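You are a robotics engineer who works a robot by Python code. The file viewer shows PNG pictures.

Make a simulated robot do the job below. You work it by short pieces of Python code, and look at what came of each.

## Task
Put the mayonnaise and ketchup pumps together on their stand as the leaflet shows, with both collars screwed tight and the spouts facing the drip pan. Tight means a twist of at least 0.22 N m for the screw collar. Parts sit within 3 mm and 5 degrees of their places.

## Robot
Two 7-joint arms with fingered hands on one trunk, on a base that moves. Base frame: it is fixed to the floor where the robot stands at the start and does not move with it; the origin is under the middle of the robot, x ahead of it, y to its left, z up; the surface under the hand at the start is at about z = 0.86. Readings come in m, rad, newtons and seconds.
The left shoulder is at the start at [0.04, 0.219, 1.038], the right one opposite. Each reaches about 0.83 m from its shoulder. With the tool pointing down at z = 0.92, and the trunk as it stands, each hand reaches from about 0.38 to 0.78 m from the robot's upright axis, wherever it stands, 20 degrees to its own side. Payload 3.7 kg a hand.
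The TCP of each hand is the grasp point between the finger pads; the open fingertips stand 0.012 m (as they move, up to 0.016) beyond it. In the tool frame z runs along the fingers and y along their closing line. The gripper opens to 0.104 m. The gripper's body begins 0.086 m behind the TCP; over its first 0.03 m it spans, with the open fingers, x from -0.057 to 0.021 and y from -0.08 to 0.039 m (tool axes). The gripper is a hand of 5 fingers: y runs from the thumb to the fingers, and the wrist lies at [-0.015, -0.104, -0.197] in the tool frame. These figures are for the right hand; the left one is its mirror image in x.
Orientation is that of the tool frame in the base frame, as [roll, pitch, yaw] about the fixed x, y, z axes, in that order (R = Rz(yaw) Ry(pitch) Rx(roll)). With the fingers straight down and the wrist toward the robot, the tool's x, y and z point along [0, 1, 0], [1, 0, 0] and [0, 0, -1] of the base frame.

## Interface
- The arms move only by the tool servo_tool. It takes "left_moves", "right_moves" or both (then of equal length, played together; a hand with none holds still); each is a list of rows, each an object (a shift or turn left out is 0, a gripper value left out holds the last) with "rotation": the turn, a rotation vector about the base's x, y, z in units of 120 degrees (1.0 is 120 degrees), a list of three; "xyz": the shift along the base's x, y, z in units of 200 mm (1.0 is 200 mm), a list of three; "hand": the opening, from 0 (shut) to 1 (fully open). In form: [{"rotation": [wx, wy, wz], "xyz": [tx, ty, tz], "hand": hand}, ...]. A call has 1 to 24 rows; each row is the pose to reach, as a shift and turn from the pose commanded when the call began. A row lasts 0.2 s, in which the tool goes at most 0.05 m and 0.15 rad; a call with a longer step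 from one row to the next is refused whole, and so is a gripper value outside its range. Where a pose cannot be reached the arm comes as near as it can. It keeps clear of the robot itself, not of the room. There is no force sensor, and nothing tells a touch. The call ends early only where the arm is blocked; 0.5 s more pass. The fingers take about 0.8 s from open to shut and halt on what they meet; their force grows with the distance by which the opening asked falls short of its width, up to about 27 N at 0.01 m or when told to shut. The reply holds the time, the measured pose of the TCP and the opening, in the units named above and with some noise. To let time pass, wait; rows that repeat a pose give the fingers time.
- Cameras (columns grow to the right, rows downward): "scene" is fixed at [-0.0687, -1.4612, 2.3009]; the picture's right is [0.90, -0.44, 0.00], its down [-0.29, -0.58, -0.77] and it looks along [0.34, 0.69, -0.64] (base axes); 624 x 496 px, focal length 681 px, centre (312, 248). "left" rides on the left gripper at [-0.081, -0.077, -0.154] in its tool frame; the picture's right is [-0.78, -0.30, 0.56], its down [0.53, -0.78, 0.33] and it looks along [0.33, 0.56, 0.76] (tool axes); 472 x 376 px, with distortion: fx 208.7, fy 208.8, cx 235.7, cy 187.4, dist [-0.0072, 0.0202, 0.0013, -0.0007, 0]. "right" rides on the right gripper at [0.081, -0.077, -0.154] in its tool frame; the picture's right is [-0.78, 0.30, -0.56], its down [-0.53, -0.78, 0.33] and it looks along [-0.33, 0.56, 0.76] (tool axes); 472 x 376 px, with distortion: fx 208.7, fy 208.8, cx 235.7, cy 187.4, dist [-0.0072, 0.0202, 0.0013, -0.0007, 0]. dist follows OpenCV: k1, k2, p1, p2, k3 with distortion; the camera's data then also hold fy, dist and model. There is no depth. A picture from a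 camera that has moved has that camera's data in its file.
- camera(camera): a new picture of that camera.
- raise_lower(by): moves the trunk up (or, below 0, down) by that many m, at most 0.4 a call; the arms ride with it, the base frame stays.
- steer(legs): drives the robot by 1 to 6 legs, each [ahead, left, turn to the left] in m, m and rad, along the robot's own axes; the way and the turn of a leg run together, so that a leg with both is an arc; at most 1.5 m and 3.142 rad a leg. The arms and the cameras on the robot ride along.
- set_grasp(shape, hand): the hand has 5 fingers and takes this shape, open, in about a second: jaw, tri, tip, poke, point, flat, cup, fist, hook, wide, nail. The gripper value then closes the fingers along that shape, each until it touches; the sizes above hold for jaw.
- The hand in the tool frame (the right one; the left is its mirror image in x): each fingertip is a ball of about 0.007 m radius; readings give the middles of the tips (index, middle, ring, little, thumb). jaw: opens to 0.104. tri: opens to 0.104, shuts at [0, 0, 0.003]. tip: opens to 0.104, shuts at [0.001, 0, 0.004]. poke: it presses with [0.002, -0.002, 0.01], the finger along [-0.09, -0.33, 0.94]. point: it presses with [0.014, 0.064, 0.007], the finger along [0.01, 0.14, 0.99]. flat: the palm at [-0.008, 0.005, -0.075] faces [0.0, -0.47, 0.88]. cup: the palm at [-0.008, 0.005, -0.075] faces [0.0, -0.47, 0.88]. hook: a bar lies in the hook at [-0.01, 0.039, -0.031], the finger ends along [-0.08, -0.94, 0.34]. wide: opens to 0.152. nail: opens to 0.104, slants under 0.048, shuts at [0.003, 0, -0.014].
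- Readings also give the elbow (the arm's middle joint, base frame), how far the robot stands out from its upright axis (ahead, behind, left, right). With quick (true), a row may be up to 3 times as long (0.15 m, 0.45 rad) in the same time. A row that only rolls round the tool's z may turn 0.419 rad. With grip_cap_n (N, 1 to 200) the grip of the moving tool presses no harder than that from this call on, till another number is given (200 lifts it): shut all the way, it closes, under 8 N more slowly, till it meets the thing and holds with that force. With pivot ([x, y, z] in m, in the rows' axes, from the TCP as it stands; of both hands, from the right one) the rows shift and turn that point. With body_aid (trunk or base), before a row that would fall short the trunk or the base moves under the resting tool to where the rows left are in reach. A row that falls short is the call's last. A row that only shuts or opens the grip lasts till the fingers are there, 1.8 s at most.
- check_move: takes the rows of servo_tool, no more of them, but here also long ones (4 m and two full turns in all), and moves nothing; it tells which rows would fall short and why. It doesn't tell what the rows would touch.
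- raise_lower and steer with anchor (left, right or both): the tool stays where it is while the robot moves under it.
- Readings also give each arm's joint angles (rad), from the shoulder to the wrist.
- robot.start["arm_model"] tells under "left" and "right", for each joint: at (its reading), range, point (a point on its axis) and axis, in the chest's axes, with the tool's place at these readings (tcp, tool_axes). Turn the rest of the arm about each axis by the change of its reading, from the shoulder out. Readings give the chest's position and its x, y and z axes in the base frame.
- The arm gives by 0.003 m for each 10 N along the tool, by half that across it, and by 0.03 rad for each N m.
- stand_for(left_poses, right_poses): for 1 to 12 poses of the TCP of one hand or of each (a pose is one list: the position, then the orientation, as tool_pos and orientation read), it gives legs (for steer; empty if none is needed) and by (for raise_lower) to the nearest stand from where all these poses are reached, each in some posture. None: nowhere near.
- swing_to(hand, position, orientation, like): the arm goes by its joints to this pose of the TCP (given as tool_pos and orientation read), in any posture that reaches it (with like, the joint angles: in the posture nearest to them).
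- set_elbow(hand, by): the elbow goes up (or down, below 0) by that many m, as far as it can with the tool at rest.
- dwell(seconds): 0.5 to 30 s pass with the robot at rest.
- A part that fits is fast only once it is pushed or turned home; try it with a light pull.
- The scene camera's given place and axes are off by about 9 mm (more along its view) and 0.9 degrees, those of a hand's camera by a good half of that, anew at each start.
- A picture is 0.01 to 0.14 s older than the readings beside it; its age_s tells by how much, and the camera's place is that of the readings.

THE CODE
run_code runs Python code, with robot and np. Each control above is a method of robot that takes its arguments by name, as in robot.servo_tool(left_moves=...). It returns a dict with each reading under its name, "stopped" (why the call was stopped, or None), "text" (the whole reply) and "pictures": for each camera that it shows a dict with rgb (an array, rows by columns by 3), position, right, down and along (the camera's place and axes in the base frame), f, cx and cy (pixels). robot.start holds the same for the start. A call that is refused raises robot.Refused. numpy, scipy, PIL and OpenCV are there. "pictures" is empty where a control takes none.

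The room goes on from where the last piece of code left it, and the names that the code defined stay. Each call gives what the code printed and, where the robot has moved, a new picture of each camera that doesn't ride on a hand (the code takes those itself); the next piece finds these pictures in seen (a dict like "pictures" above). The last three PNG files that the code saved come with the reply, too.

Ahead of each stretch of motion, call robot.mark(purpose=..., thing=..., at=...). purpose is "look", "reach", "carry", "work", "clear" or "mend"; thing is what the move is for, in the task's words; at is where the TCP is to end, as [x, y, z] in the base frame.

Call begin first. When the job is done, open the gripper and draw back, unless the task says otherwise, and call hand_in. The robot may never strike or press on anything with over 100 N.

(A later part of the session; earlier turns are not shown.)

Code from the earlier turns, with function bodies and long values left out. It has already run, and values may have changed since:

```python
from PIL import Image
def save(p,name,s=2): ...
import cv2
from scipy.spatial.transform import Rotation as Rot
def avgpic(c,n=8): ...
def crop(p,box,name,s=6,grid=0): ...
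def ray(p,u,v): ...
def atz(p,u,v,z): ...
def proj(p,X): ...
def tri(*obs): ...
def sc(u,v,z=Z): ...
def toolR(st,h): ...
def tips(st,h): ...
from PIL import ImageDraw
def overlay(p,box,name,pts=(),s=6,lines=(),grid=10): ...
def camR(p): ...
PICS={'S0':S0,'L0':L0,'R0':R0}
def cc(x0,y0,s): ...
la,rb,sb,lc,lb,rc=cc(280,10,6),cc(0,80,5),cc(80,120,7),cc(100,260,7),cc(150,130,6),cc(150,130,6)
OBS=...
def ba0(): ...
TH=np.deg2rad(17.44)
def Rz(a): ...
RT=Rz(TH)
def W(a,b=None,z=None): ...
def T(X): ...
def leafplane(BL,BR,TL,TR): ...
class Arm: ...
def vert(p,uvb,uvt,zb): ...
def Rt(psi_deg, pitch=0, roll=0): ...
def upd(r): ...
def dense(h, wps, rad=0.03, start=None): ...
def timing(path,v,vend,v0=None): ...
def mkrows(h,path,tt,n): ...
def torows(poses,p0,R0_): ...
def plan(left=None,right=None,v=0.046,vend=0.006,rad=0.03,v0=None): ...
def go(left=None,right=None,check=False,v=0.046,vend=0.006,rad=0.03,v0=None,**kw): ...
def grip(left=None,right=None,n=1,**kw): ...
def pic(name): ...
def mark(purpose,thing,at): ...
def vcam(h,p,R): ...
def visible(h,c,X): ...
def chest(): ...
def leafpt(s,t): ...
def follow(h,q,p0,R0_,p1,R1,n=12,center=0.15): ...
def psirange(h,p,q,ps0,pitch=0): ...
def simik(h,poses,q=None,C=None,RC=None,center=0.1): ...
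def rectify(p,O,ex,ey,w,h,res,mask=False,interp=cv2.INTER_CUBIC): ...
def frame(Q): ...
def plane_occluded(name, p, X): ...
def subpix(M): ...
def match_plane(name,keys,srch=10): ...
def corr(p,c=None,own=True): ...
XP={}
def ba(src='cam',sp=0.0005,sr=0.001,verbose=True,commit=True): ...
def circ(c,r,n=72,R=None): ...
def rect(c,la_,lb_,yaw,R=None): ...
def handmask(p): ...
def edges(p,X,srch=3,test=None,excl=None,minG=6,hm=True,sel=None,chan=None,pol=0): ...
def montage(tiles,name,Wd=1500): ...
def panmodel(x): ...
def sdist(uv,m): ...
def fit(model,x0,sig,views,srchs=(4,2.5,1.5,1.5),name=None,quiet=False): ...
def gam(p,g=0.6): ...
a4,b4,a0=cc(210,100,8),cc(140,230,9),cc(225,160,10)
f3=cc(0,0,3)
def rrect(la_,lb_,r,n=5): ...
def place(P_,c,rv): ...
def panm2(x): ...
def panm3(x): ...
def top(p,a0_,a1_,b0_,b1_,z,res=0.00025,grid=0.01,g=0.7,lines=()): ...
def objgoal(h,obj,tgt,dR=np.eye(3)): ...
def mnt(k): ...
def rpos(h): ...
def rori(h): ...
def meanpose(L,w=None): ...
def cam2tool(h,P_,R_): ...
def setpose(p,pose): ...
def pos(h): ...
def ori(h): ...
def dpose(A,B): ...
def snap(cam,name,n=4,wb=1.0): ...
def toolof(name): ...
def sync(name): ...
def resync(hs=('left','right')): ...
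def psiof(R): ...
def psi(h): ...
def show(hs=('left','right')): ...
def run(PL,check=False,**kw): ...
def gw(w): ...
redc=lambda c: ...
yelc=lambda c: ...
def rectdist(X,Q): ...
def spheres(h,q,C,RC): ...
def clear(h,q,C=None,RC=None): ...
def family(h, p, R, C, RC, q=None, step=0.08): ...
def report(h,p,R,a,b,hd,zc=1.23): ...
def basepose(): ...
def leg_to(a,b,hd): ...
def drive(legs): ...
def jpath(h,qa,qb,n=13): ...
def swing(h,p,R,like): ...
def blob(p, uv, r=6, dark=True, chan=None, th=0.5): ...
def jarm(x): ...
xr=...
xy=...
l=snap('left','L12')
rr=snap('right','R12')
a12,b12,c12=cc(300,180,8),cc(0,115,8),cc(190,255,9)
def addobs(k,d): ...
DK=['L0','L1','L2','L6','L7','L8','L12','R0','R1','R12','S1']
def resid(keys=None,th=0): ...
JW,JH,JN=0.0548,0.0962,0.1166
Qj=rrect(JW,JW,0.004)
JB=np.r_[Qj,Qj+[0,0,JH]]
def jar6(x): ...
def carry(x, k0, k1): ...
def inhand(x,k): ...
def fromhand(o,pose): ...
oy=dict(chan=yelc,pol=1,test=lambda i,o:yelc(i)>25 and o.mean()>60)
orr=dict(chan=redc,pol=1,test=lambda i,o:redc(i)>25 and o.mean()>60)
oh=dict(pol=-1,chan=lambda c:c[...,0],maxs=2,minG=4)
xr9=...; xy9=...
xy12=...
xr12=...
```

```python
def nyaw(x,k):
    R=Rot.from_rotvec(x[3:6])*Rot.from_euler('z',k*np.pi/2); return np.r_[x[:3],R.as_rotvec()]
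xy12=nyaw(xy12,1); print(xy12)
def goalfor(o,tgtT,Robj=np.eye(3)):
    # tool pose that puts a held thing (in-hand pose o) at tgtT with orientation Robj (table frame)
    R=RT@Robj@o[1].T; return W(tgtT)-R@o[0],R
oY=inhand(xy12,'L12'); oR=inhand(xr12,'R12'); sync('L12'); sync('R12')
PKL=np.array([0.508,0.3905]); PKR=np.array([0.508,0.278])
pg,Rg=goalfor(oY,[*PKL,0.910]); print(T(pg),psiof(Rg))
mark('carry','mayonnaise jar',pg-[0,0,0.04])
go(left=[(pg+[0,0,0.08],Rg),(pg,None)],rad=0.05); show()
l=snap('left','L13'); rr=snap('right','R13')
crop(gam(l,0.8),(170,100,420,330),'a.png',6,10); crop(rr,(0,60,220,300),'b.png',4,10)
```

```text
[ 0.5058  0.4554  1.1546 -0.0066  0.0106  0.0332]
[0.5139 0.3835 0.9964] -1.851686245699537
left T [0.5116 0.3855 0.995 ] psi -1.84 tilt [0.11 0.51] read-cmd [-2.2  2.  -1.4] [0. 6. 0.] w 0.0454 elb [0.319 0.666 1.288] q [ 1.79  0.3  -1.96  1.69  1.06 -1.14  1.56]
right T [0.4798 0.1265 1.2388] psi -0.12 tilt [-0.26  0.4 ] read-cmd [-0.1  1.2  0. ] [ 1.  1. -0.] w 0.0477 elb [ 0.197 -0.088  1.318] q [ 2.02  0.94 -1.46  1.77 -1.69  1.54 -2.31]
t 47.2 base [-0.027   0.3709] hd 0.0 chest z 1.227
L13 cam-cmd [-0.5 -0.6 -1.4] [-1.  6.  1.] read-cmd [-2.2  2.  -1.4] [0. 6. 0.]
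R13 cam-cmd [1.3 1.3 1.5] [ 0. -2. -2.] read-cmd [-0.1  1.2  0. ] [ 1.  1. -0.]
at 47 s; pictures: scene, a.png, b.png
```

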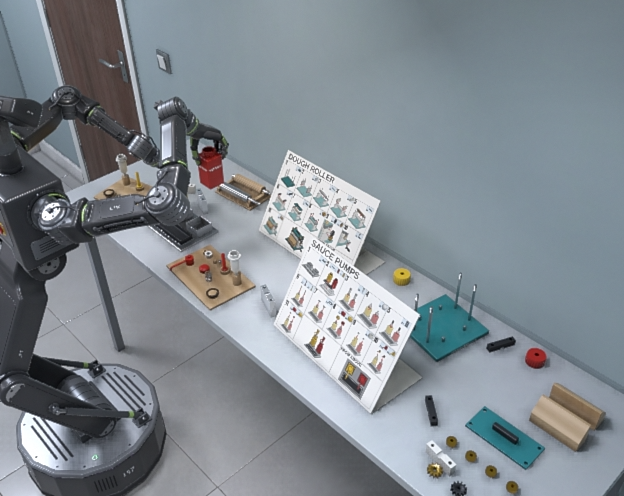

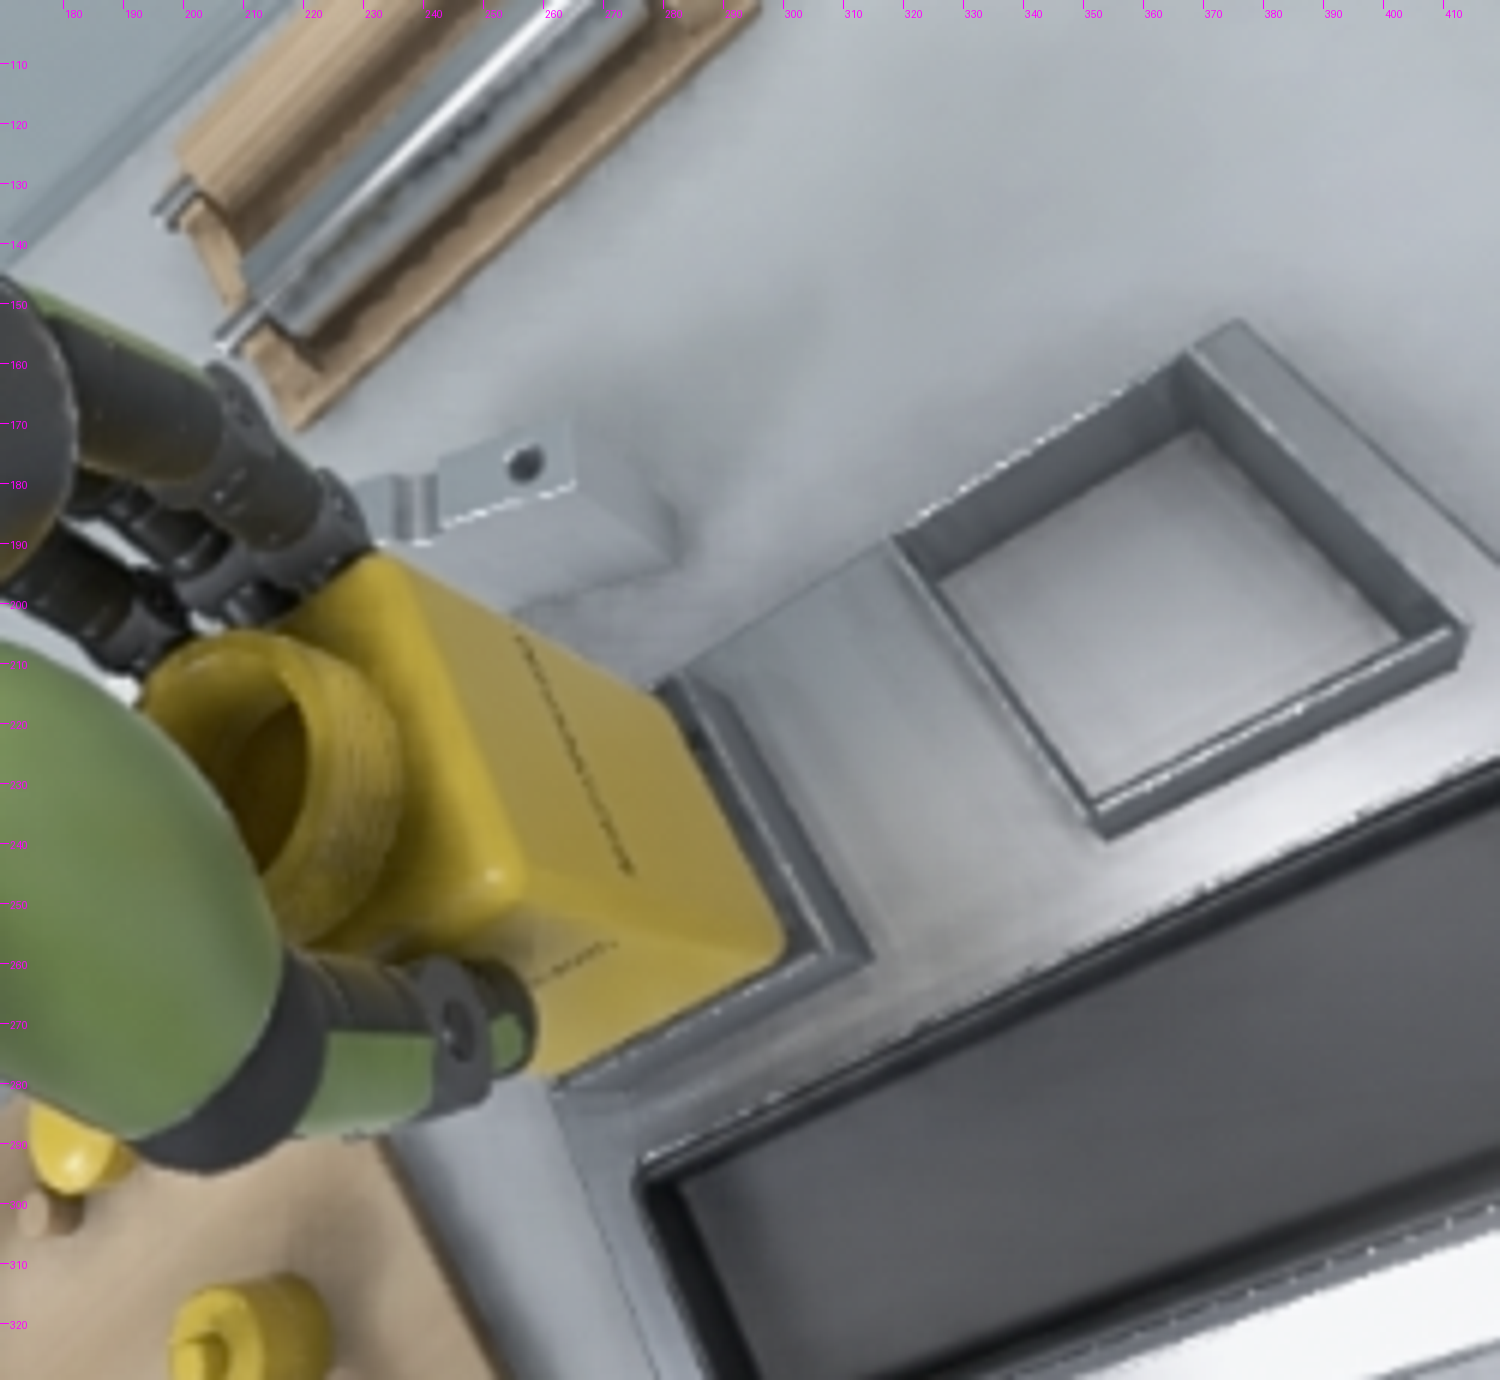

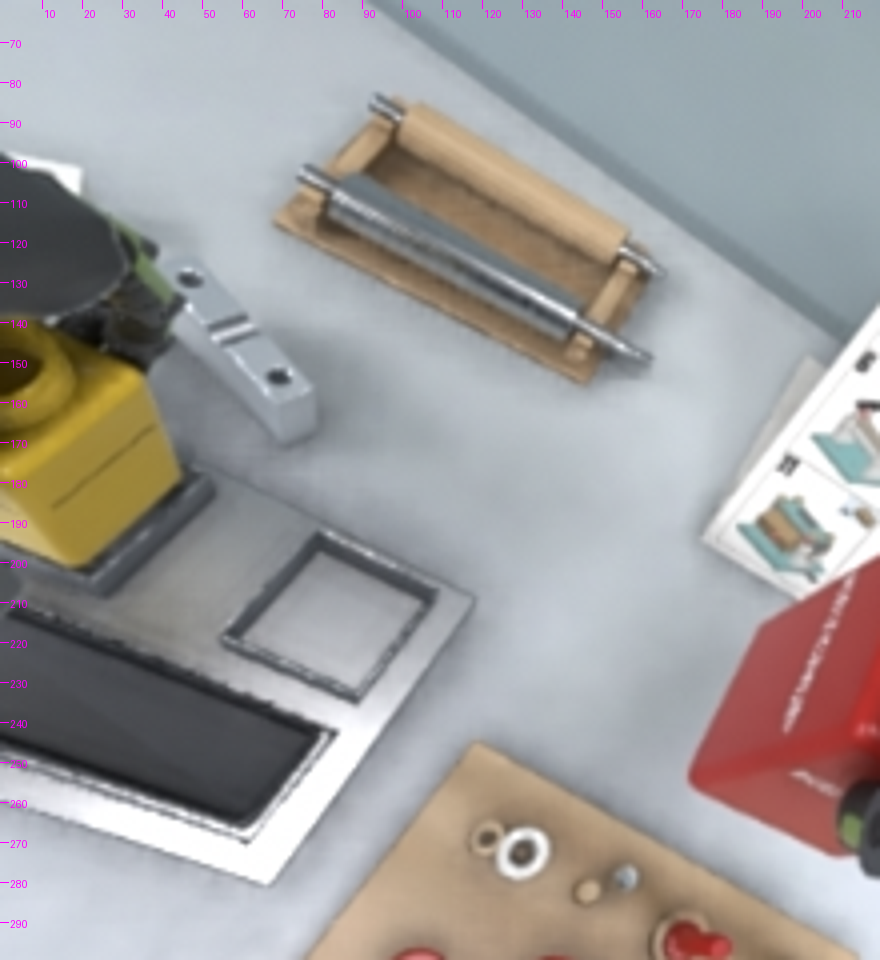

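```python
a13=cc(170,100,6)
addobs('L13',{'pkR_BR':a13(1193,340),'pkR_FR':a13(1471,630),'pkR_FL':a13(1094,818),'pkR_BL':a13(886,538),'pkL_BR':a13(688,662),'pkL_FR':a13(838,956),'standBR':a13(1238,317),'hole2':blob(PICS['L13'],a13(524,464),6)})
addobs('R13',{n:blob(PICS['R13'],OBS[n]['R12'],5) for n in('hole1','hole2')})
d=np.mean([np.array(OBS[n]['R13'])-OBS[n]['R12'] for n in('hole1','hole2')],0); print('shift',d)
addobs('R13',{n:np.array(o['R12'])+d for n,o in OBS.items() if 'R12' in o and n not in('hole1','hole2','pkL_BL','pkL_BR','pkL_FR')})
ba('cam',sp=0.0007,sr=0.0014,verbose=False)
for n in XP:
    if n.startswith('pk') or n.startswith('stand'): print(n,T(XP[n]),np.round(proj(pic('L13'),XP[n])-OBS[n]['L13'],1) if 'L13' in OBS[n] else '')
x13=fit(jar6,fromhand(oY,toolof('L13')),[.004,.004,.001,.05,.05,.05],[(pic('L13'),'s',oy),(pic('L13'),'hole',oh)]); print(inhand(x13,'L13')[0])
oy2=dict(chan=yelc,pol=1,test=lambda i,o:yelc(i)>40,sel=lambda c,n:c[1]>152 and c[0]>3)
x13b=fit(jar6,x13,[.004,.004,.003,.05,.05,.05],[(pic('L13'),'s',oy),(pic('L13'),'hole',oh),(pic('R13'),'s',oy2)],name='a.png'); print(inhand(x13b,'L13')[0])
ln=[rect(W(*PKL,0),0.062,0.062,TH),rect(W(*PKR,0),0.062,0.062,TH),rect(W(x13b[0],x13b[1],0),JW,JW,TH+x13b[5])]
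montage([top(pic(k),0.46,0.56,0.235,0.435,0.9005,0.00016,lines=ln) for k in('L13','L12')],'b.png')
```

```text
shift [0.2893 0.2113]
cam obs rms 0.52 pose chi2 19.7 n 90 cost 269.6
scene [ 0.0234 -0.0096  0.0126  0.0013  0.0012  0.0018] +- [0.0012 0.0012 0.0011 0.0026 0.0026 0.0022]
left [0.0009 0.0043 0.0002 0.0026 0.0014 0.0019] +- [0.0014 0.0012 0.0011 0.0008 0.0006 0.0009]
right [ 0.0023  0.0036  0.009   0.0037 -0.0011 -0.007 ] +- [0.0016 0.0015 0.0013 0.0009 0.0009 0.001 ]
standFR [0.3942 0.2311 0.8709] 
standFL [0.3948 0.438  0.8705] 
standBR [0.553  0.2303 0.8693] [0.1 0.2]
pkR_BR [0.5395 0.2472 0.901 ] [-0.4  0.8]
pkR_BL [0.5391 0.3096 0.902 ] [ 0.2 -0.4]
pkR_FL [0.4761 0.3091 0.9016] [-0.1  0.1]
pkR_FR [0.4766 0.2473 0.8993] [ 0.4 -1. ]
standBL [0.5537 0.4393 0.8692] 
pkL_BR [0.5403 0.3597 0.8966] [-0.6  1.4]
pkL_FR [0.4754 0.3592 0.9   ] [0.4 0.2]
pkL_BL [0.5396 0.421  0.9037] 
fit [ 0.5054  0.3908  0.9092 -0.0036  0.0029 -0.0031] 
 +- [0.0002 0.0003 0.0009 0.0043 0.0052 0.0074]
   [('L13', 's', 91, 0.07), ('L13', 'hole', 15, 0.01)]
[ 0.0057 -0.0068  0.0862]
fit [ 0.5054  0.3911  0.9093 -0.      0.0056 -0.0022] 
 +- [0.0002 0.0002 0.0008 0.0027 0.0043 0.0059]
   [('L13', 's', 93, 0.08), ('L13', 'hole', 14, 0.06), ('R13', 's', 81, 0.14)]
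[ 0.006  -0.0068  0.086 ]
at 47 s; pictures: a.png, b.png
```

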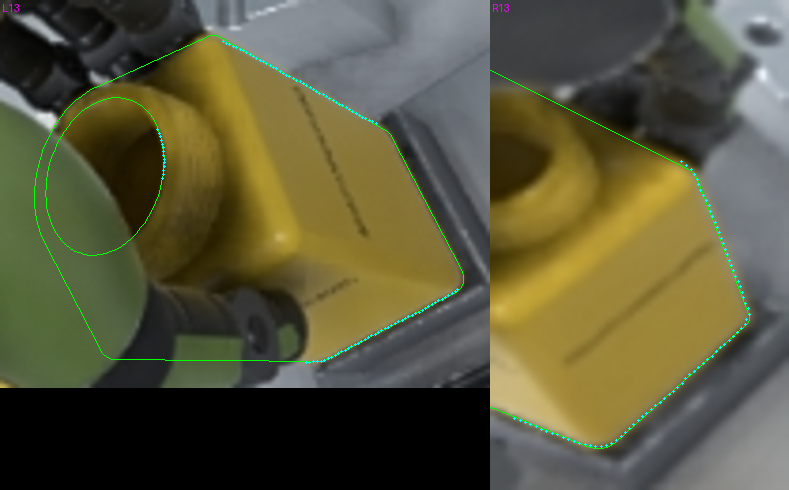

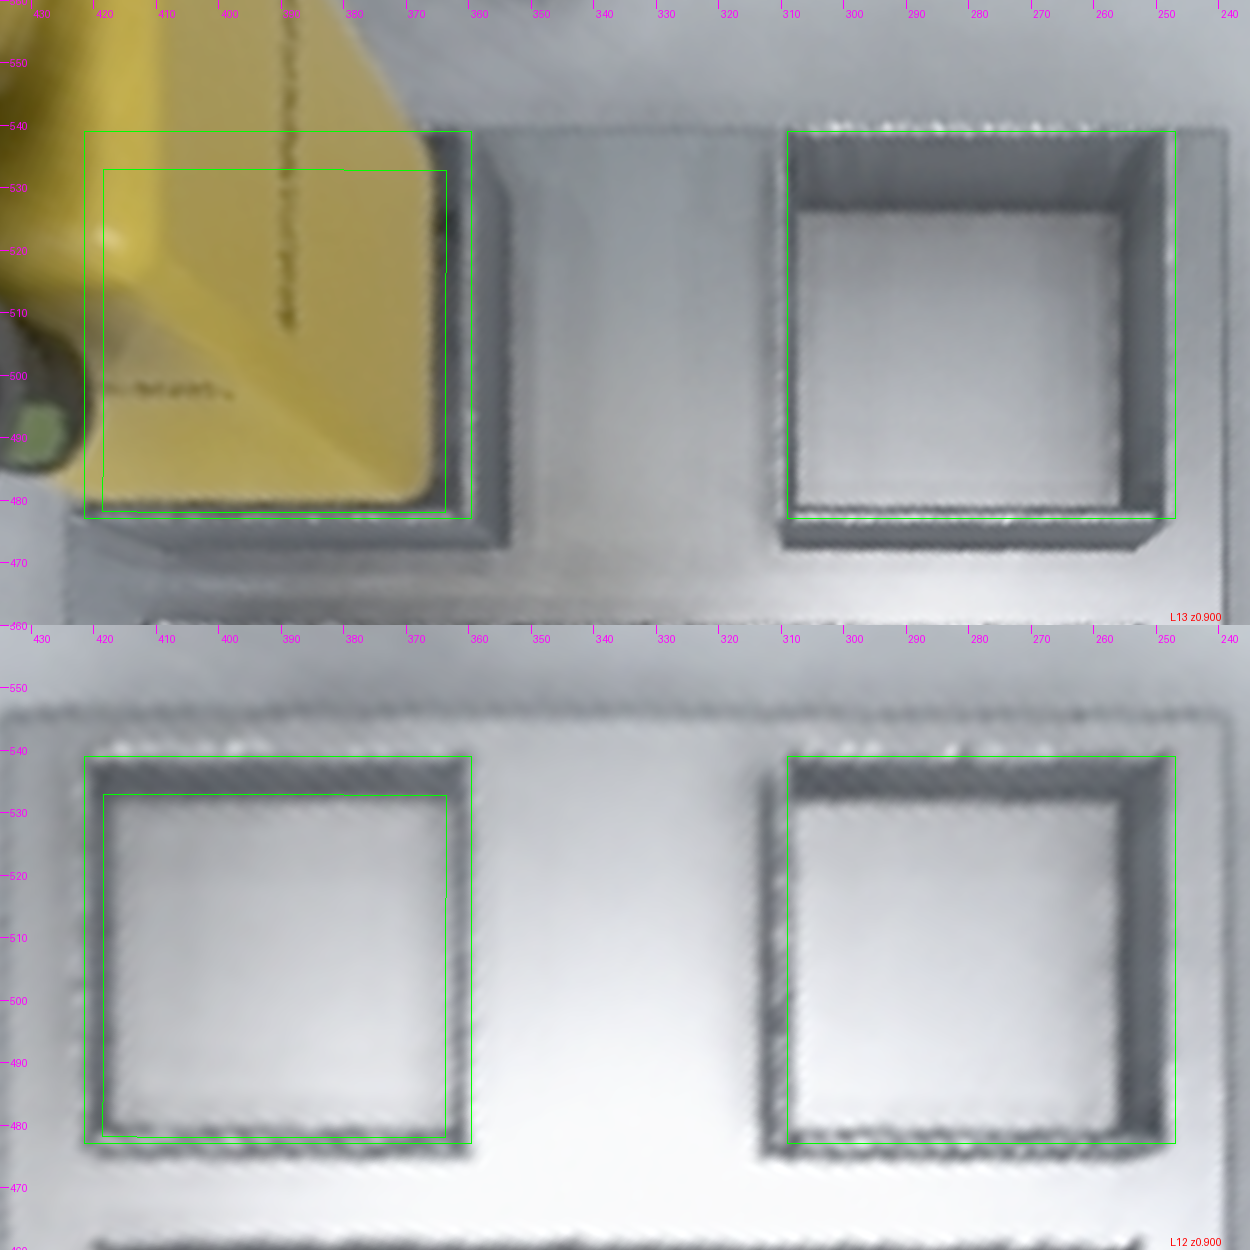

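```python
PKL=np.array([0.5082,0.3908]); PKR=np.array([0.5082,0.2786])
sync('L13'); oY=inhand(x13b,'L13'); pg,Rg=goalfor(oY,[*PKL,0.8695])
mark('carry','mayonnaise jar',pg)
go(left=[(pg+[0,0,0.036],Rg),(pg,None)],v=0.012,vend=0.003,rad=0.002,v0=0.004); show(['left'])
l=snap('left','L14',wb=0.3); rr=snap('right','R14')
x14=fit(jar6,fromhand(oY,toolof('L14')),[.004,.004,.002,.05,.05,.05],[(l,'s',oy),(l,'hole',oh)]); print(inhand(x14,'L14')[0])
crop(gam(l,0.8),(170,100,420,330),'a.png',4,10)
```

```text
left T [0.5157 0.3826 0.96  ] psi -1.91 tilt [0.8  0.49] read-cmd [ 1.5 -1.2  4.5] [-0. -6. -4.] w 0.0457 elb [0.32  0.659 1.27 ] q [ 1.73  0.27 -2.01  1.66  0.97 -1.09  1.61]
t 48.3 base [-0.027   0.3709] hd 0.0 chest z 1.2273
L14 cam-cmd [ 2.2 -2.4  4.6] [-1. -7. -3.] read-cmd [ 1.5 -1.2  4.5] [-0. -6. -4.]
R14 cam-cmd [-1.3  1.   1. ] [ 0. -2. -2.] read-cmd [-2.3  0.7  0.5] [ 1.  1. -0.]
fit [ 0.5111  0.3904  0.8731  0.0057 -0.0102 -0.0064] 
 +- [0.0003 0.0003 0.0016 0.0065 0.0083 0.0099]
   [('L14', 's', 86, 0.09), ('L14', 'hole', 14, 0.04)]
[ 0.0073 -0.0061  0.0864]
at 48 s; pictures: scene, a.png
```

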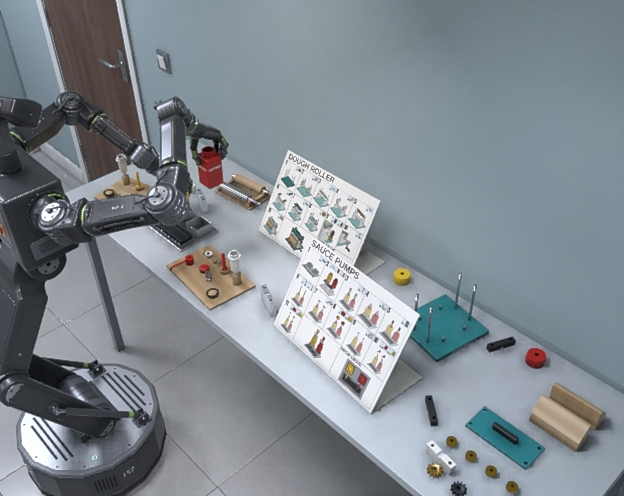

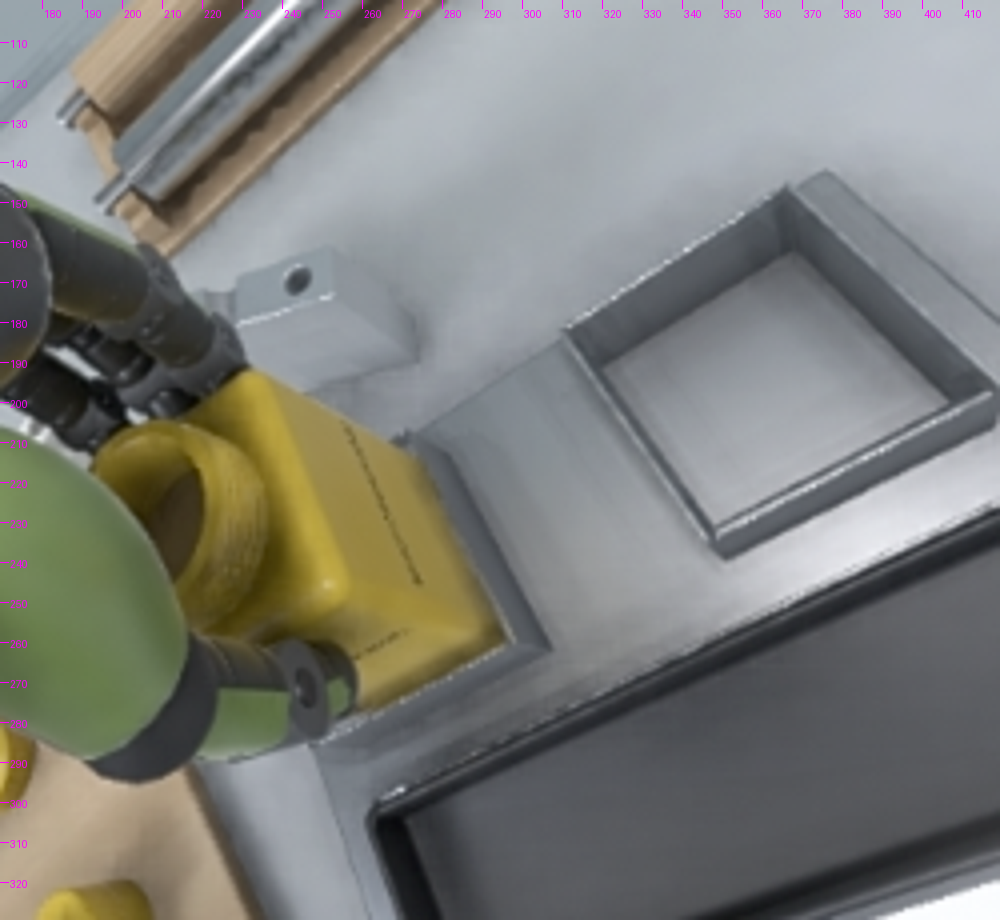

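```python
mark('clear','mayonnaise jar',pos('left')+[0,0,0.08])
p0=pos('left'); run({'left':[(p0+[0,0,0.003],ori('left'),gw(0.05)),(p0+[0,0,0.004],ori('left'),gw(0.072)),(p0+[0,0,0.004],ori('left'),gw(0.074))]}); show(['left'])
pg,Rg=goalfor(oR,[*PKR,0.913])
mark('carry','ketchup jar',pg-[0,0,0.04])
cY=T(XP['ycyl'])
Lw=[(pos('left')+[0,0,0.095],None,0.7),(W(cY[0],cY[1],1.06),Rt(0),0.65),(W(cY[0],cY[1],1.035),None)]
Rw=[(W(0.5,0.2,1.2),None),(pg+[0,0,0.09],Rg),(pg,None)]
if go(left=Lw,right=Rw,check=True)['ok']:
    go(left=Lw,right=Rw); show()
    l=snap('left','L15'); rr=snap('right','R15'); snap('scene','S15')
    save(l,'a.png',3); crop(gam(rr,0.8),(30,100,300,330),'b.png',5,10)
```

```text
left T [0.517  0.3846 0.9609] psi -1.91 tilt [0.8 0.6] read-cmd [2.9 0.8 1.4] [ 2. -6. -4.] w 0.0756 elb [0.321 0.659 1.269] q [ 1.74  0.27 -2.01  1.66  0.98 -1.09  1.61]
t 49.7 base [-0.027   0.3709] hd 0.0 chest z 1.2274
12 rows: in reach
left T [0.4873 0.7146 1.034 ] psi -0.01 tilt [ 0.44 -0.  ] read-cmd [ 1.6 -1.5 -1. ] [-0. -8. -0.] w 0.0675 elb [0.131 0.883 1.27 ] q [ 2.    1.22 -2.08  1.89  1.22 -0.93  0.81]
right T [0.5096 0.2888 0.997 ] psi 1.82 tilt [0.31 0.47] read-cmd [0.9 2.2 0.5] [ 4. -0.  0.] w 0.047 elb [ 0.291 -0.     1.232] q [ 1.6   0.57 -1.71  1.82 -2.22  1.25 -1.78]
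t 53.3 base [-0.027   0.3709] hd 0.0 chest z 1.226
L15 cam-cmd [ 1.9 -2.6 -0.9] [-2. -7. -1.] read-cmd [ 1.6 -1.5 -1. ] [-0. -8. -0.]
R15 cam-cmd [1.2 1.5 2.1] [ 4. -3.  0.] read-cmd [0.9 2.2 0.5] [ 4. -0.  0.]
at 53 s; pictures: scene, a.png, b.png
```

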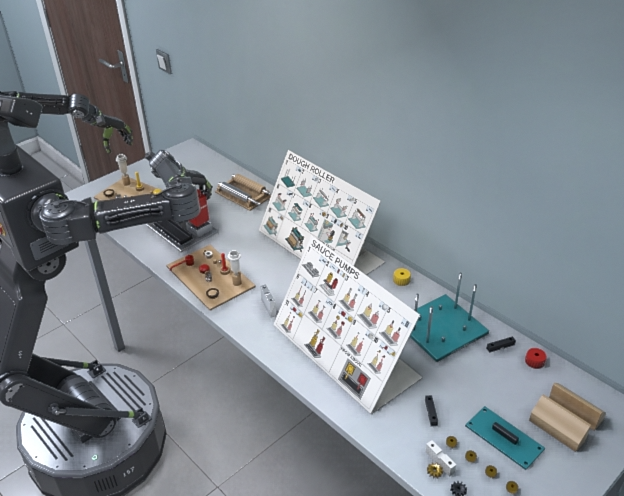

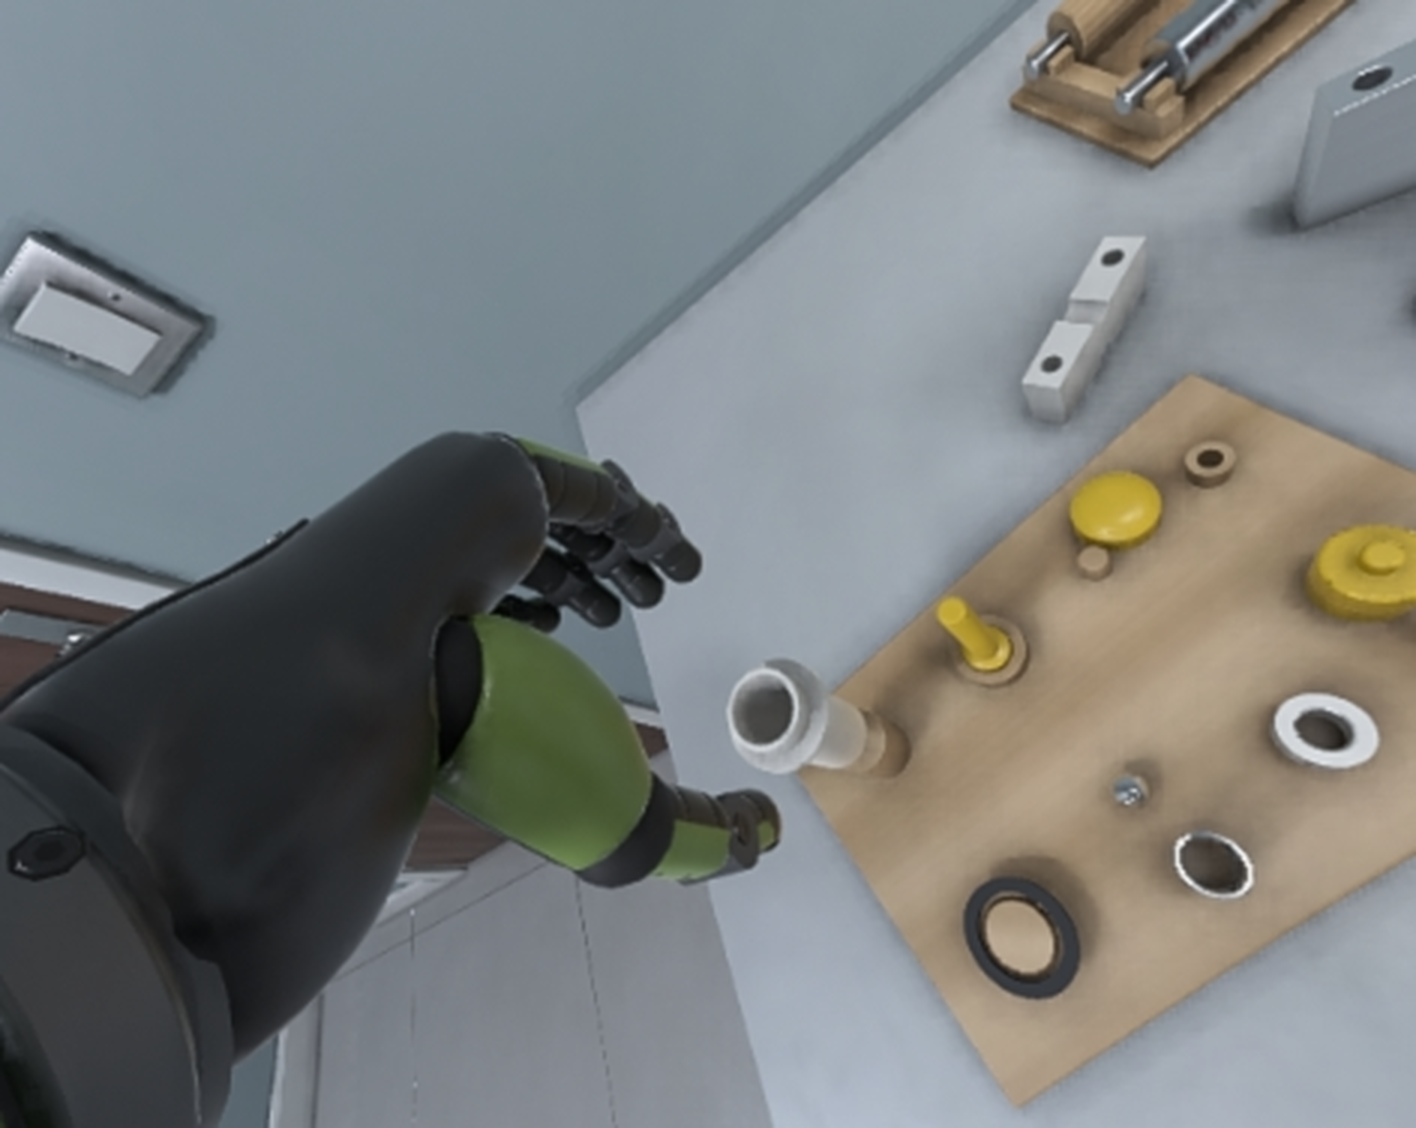

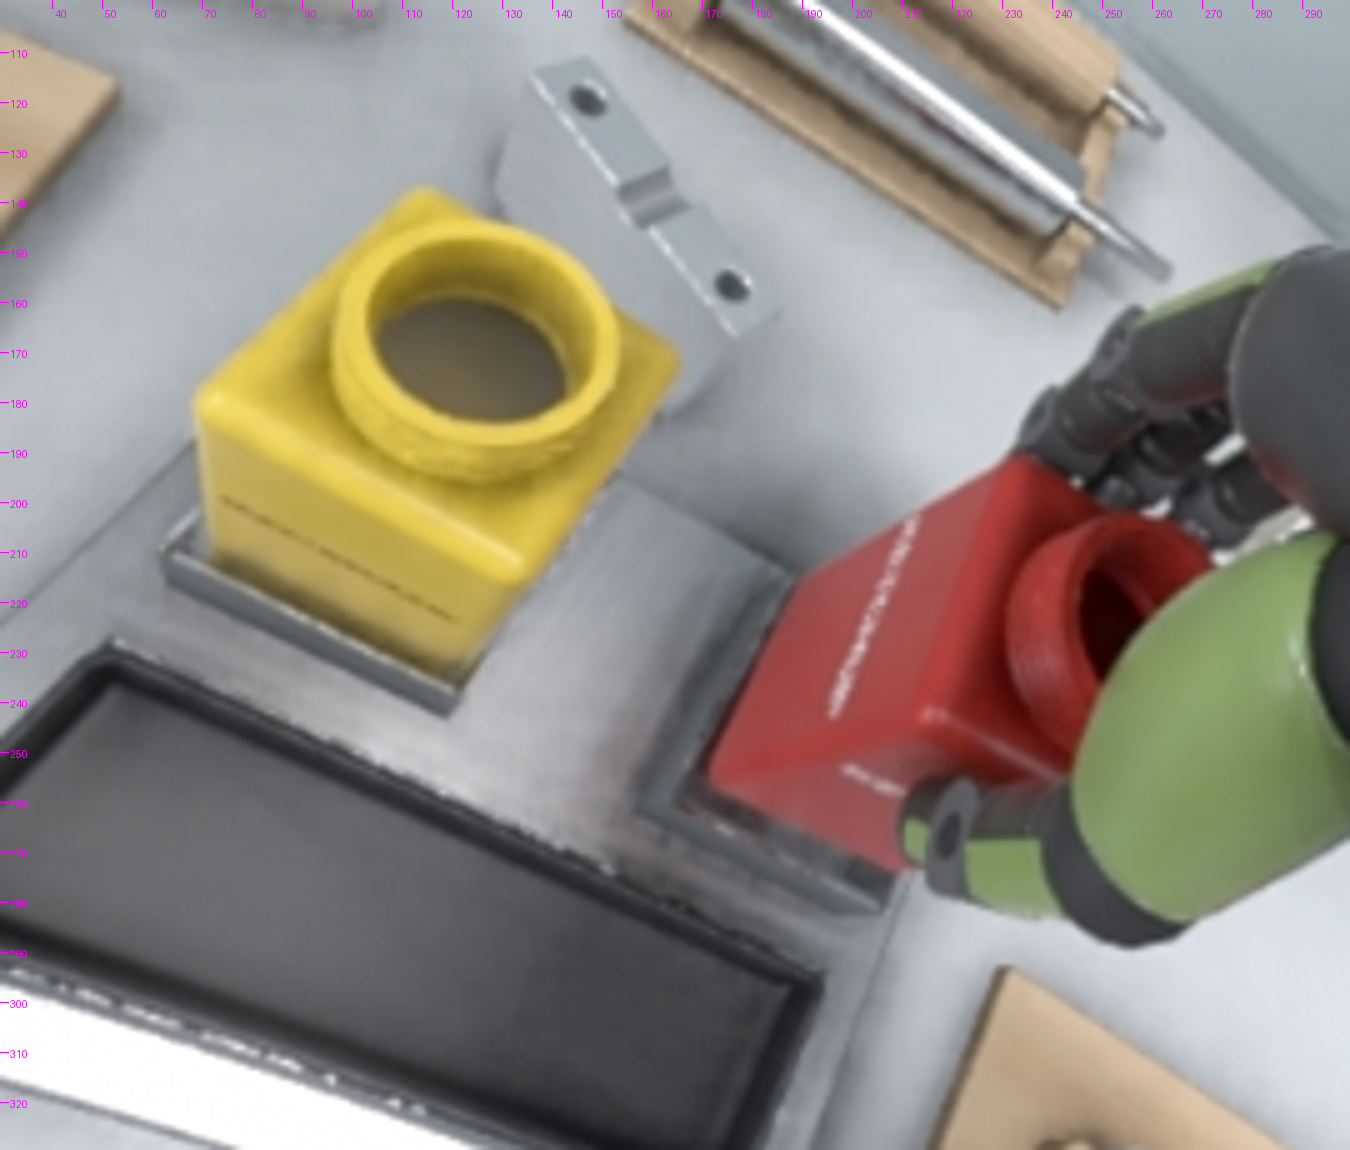

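```python
BLOBS={'hole1':0.0035,'hole2':0.0035,'whole1':0.0035,'whole2':0.0035,'ypeg2':0.003,'rpeg2':0.003}
GONE=set()
def autoobs(k,names=None,thr=0.9,maxang=28,verbose=True):
    p=pic(k); M=cv2.dilate(handmask(p),np.ones((7,7),np.uint8)); got=[]
    for n,X in XP.items():
        if n in GONE or (names and n not in names) or k in OBS[n]: continue
        d=X-p['position']; dist=d@p['along']
        if dist<0.05 or np.linalg.norm(d)>1.55*dist: continue
        uv=proj(p,X); u,v=np.round(uv).astype(int)
        if not(12<u<459 and 12<v<363) or M[v,u]: continue
        d/=np.linalg.norm(d); c=[]
        for j in OBS[n]:
            if PICS[j]['cam']=='scene': continue
            q=pic(j); e=X-q['position']; L=np.linalg.norm(e); c.append((np.rad2deg(np.arccos(min(1,d@e/L)))+10*max(0,np.log(L/np.linalg.norm(X-p['position']))),j))
        c=[a for a in sorted(c) if a[0]<(45 if n in BLOBS else maxang)][:3]; best=None
        for ang,j in c:
            q=pic(j); hw=7; gx,gy=np.meshgrid(np.arange(-hw,hw+1),np.arange(-hw,hw+1))
            e1_=atz(p,uv[0]+1,uv[1],X[2])-X; e2_=atz(p,uv[0],uv[1]+1,X[2])-X
            m=(proj(q,X+gx.reshape(-1,1)*e1_+gy.reshape(-1,1)*e2_)-proj(q,X)+OBS[n][j]).astype(np.float32)
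            if m.min()<0 or m[:,0].max()>471 or m[:,1].max()>375: continue
            tp=cv2.remap(q['rgb'].astype(np.float32),m[:,0].reshape(gx.shape),m[:,1].reshape(gx.shape),cv2.INTER_CUBIC)
            w=p['rgb'][v-hw-4:v+hw+5,u-hw-4:u+hw+5].astype(np.float32)
            o,mx=subpix(cv2.matchTemplate(w,tp,cv2.TM_CCOEFF_NORMED))
            if mx>(0.8 if n in BLOBS else thr) and (best is None or mx>best[0]): best=(mx,np.array([u,v])+o-4)
        if best:
            o=best[1]
            if n in BLOBS: 
                o2=blob(p,o,int(np.ceil(BLOBS[n]*209/dist*1.6+1.5)))
                if np.linalg.norm(np.array(o2)-o)<1: o=o2
            OBS[n][k]=tuple(o); got.append((n,np.round(np.array(o)-uv,1).tolist()))
    if verbose: print(k,got)
def rebuild(): ba('cam',sp=0.0007,sr=0.0014,verbose=False)
r15=cc(30,100,5)
addobs('L15',{'whole1':blob(PICS['L15'],f3(1112,257),6),'whole2':blob(PICS['L15'],f3(1051,363),6),'ypeg2':blob(PICS['L15'],f3(1210,458),5),'yboardBR':f3(1192,374),'yboardFL':f3(1019,1107),'hole1':blob(PICS['L15'],f3(1372,76),8),'cradleFL':f3(1155,163),'yring':f3(1326,730.5),'ycyl':f3(763,708),'ypiston':f3(953,611),'ygasket':f3(1022,936.5),'yball':f3(1130,791),'yspout':f3(1382,553)})
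addobs('R12',{'whole1':blob(PICS['R12'],f3(30,311),6),'cradleFL':f3(205,343)}); addobs('L12',{'ypeg2':c12(901,97),'cradleFL':f3(883,573)}); addobs('L13',{'cradleFL':a13(299,428)})
addobs('R15',{'yboardBR':r15(118,84),'hole1':blob(PICS['R15'],r15(588,100),6),'hole2':blob(PICS['R15'],r15(732,286),6),'rboardBL':r15(1009,966),'cradleFL':r15(626,13)})
addobs('S0',{'yboardBR':sb(684,541),'yboardFL':sb(96,541),'whole2':sb(676,443)})
rebuild(); autoobs('R15'); autoobs('L15'); rebuild(); resid(['L15','R15'],0.6)
x15=fit(jar6,fromhand(oR,toolof('R15')),[.004,.004,.001,.05,.05,.05],[(pic('R15'),'s',orr),(pic('R15'),'hole',oh)]); print(inhand(x15,'R15')[0],oR[0])
ln=[rect(W(*PKL,0),0.062,0.062,TH),rect(W(*PKR,0),0.062,0.062,TH),rect(W(x15[0],x15[1],0),JW,JW,TH+x15[5])]
montage([top(pic(k),0.46,0.56,0.235,0.435,0.9005,0.00016,lines=ln) for k in('R15',)],'b.png')
```

```text
cam obs rms 0.53 pose chi2 21.5 n 102 cost 287.1
scene [ 0.0234 -0.0102  0.0125  0.0027  0.0011  0.002 ] +- [0.0012 0.0011 0.0011 0.0024 0.0025 0.0021]
left [ 0.0004  0.0039 -0.0001  0.0028  0.0011  0.0018] +- [0.0013 0.0011 0.001  0.0008 0.0006 0.0009]
right [ 0.0021  0.0035  0.0085  0.0037 -0.0013 -0.0067] +- [0.0015 0.0014 0.0011 0.0008 0.0008 0.001 ]
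R15 [('rring', [-0.3, 1.2]), ('rpeg2', [-0.1, 0.7]), ('pkL_FR', [-1.9, 3.4]), ('whole1', [-0.0, -0.2]), ('whole2', [1.2, 0.8])]
L15 []
cam obs rms 0.54 pose chi2 23.9 n 102 cost 296.2
scene [ 0.0233 -0.0102  0.0124  0.0028  0.0009  0.002 ] +- [0.0012 0.0011 0.0011 0.0024 0.0025 0.0021]
left [ 0.0003  0.004  -0.0002  0.0029  0.0011  0.0017] +- [0.0013 0.0011 0.001  0.0008 0.0006 0.0009]
right [ 0.0022  0.0031  0.0082  0.0039 -0.0014 -0.0065] +- [0.0015 0.0014 0.0011 0.0008 0.0008 0.001 ]
rball [0.4506 0.0839 0.8773] []
rpeg [0.4375 0.099  0.8824] []
rpiston [0.4325 0.0393 0.9451] []
rknob [0.3889 0.0927 0.8821] []
g1 [0.6591 0.0485 0.871 ] []
g2 [ 0.704  -0.0346  0.9438] []
dBL [0.6577 0.1371 0.8651] []
rboardFL [0.3173 0.2039 0.8682] []
standFR [0.3941 0.2308 0.871 ] []
standFL [0.3945 0.4378 0.8706] []
rring [0.442  0.1396 0.8857] []
rspout [0.3772 0.1544 0.9018] []
ycyl [0.4851 0.7155 0.9941] []
yring [0.4236 0.5702 0.8841] []
yball [0.4287 0.6326 0.8796] []
standBR [0.5528 0.2301 0.8693] []
pkR_BR [0.5393 0.247  0.9011] []
pkR_BL [0.5389 0.3094 0.9021] []
pkR_FL [0.4759 0.3089 0.9017] []
pkR_FR [0.4764 0.247  0.8993] []
recFR [0.4061 0.2477 0.8724] []
recFL [0.406  0.4235 0.8763] []
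rboardBL [0.485  0.1892 0.8681] []
rpeg2 [0.4424 0.1589 0.8837] []
rcollar [ 0.8134 -0.8612  0.8892] []
ycollar [ 0.8128 -0.3798  0.889 ] []
bar1 [ 0.7657 -0.7507  0.8802] []
bar2 [ 0.8227 -0.7738  0.878 ] []
tealc [ 0.7953 -0.7194  0.8924] []
tealb [ 0.8427 -0.5292  0.8794] []
tealh [ 0.5705 -0.8643  0.8698] []
tealh2 [ 0.5704 -1.0241  0.8679] []
dTR [ 0.8011 -0.2831  1.1254] []
dfoot [ 0.8442 -0.2811  0.86  ] []
sfoot [ 0.579  -0.2628  0.8613] []
standBL [0.5534 0.4392 0.8691] []
hole1 [0.6144 0.4189 0.9193] []
hole2 [0.5918 0.3632 0.9197] []
pkL_BR [0.5402 0.3595 0.8965] []
pkL_FR [0.4751 0.3596 0.8958] [('R15', [0.4, -2.7])]
pkL_BL [0.5395 0.4208 0.9034] []
yboardFR [0.4093 0.4687 0.8687] []
ypiston [0.5009 0.6484 0.9451] []
yspout [0.4631 0.5262 0.9002] [('L15', [0.1, 0.7])]
ygasket [0.3974 0.6957 0.8833] []
rcyl [ 0.4257 -0.0295  0.9933] []
rgasket [ 0.3362 -0.0209  0.8854] []
whole1 [0.6366 0.5001 0.8934] []
whole2 [0.6047 0.5508 0.8935] []
ypeg2 [0.5279 0.5316 0.8815] []
yboardBR [0.5735 0.5067 0.8682] []
yboardFL [0.3494 0.7301 0.868 ] []
cradleFL [0.6969 0.4406 0.8646] [('R15', [0.0, 0.7])]
fit [ 0.5098  0.2811  0.9134  0.0149 -0.0062  0.0208] 
 +- [0.0002 0.0003 0.0008 0.0035 0.0042 0.0181]
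   [('R15', 's', 73, 0.08), ('R15', 'hole', 21, 0.07)]
[-0.0077 -0.001   0.0834] [-0.0084 -0.0012  0.0835]
at 53 s; pictures: b.png
```

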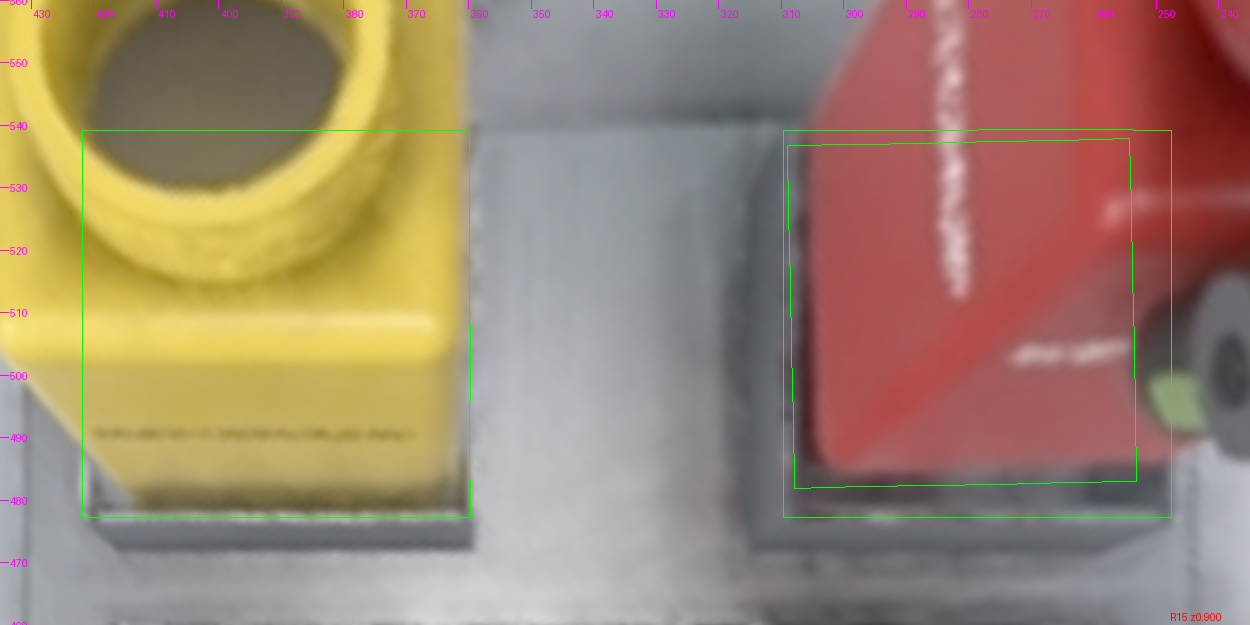

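```python
OBS['pkL_FR'].pop('R15'); 
for n in XP:
    if n.startswith('pk') or n.startswith('rec'): GONE.add(n)
def side(p,c,w,z0,z1,res=0.00015,g=0.8,grid=0.01,lines=()):
    # view on the vertical plane through c that faces the camera; ticks in mm (sideways from c, height)
    c=np.array([c[0],c[1],0.]); d=c-p['position']; d[2]=0; d/=np.linalg.norm(d); ex=np.array([d[1],-d[0],0])
    im=Image.fromarray(rectify(gam(p,g),c-ex*w/2+[0,0,z1],ex,np.array([0,0,-1.]),w,z1-z0,res)); dr=ImageDraw.Draw(im)
    for s in np.arange(-np.floor(w/2/grid)*grid,w/2,grid): x=(s+w/2)/res; dr.line([(x,0),(x,10)],fill=(255,0,255)); dr.text((x+2,10),'%d'%round(s*1000),fill=(255,0,255))
    for z in np.arange(np.ceil(z0/grid)*grid,z1,grid): y=(z1-z)/res; dr.line([(0,y),(10,y)],fill=(255,0,255)); dr.text((12,y-5),'%d'%round(z*1000),fill=(255,0,255))
    for y in range(0,im.height,16): dr.line([(w/2/res,y),(w/2/res,y+4)],fill=(0,255,0))
    dr.text((im.width-40,im.height-14),p['name'],fill=(255,0,0)); return im
montage([side(pic(k),XP[n],0.05,0.85,1.02,0.00017) for k,n in(('L0','ycyl'),('L8','ycyl'),('S15','ycyl'),('S15','rcyl'),('L0','rcyl'))],'a.png')
crop(gam(pic('L15'),0.8),(230,140,440,345),'b.png',7,10)
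```

```text
at 53 s; pictures: a.png, b.png
```

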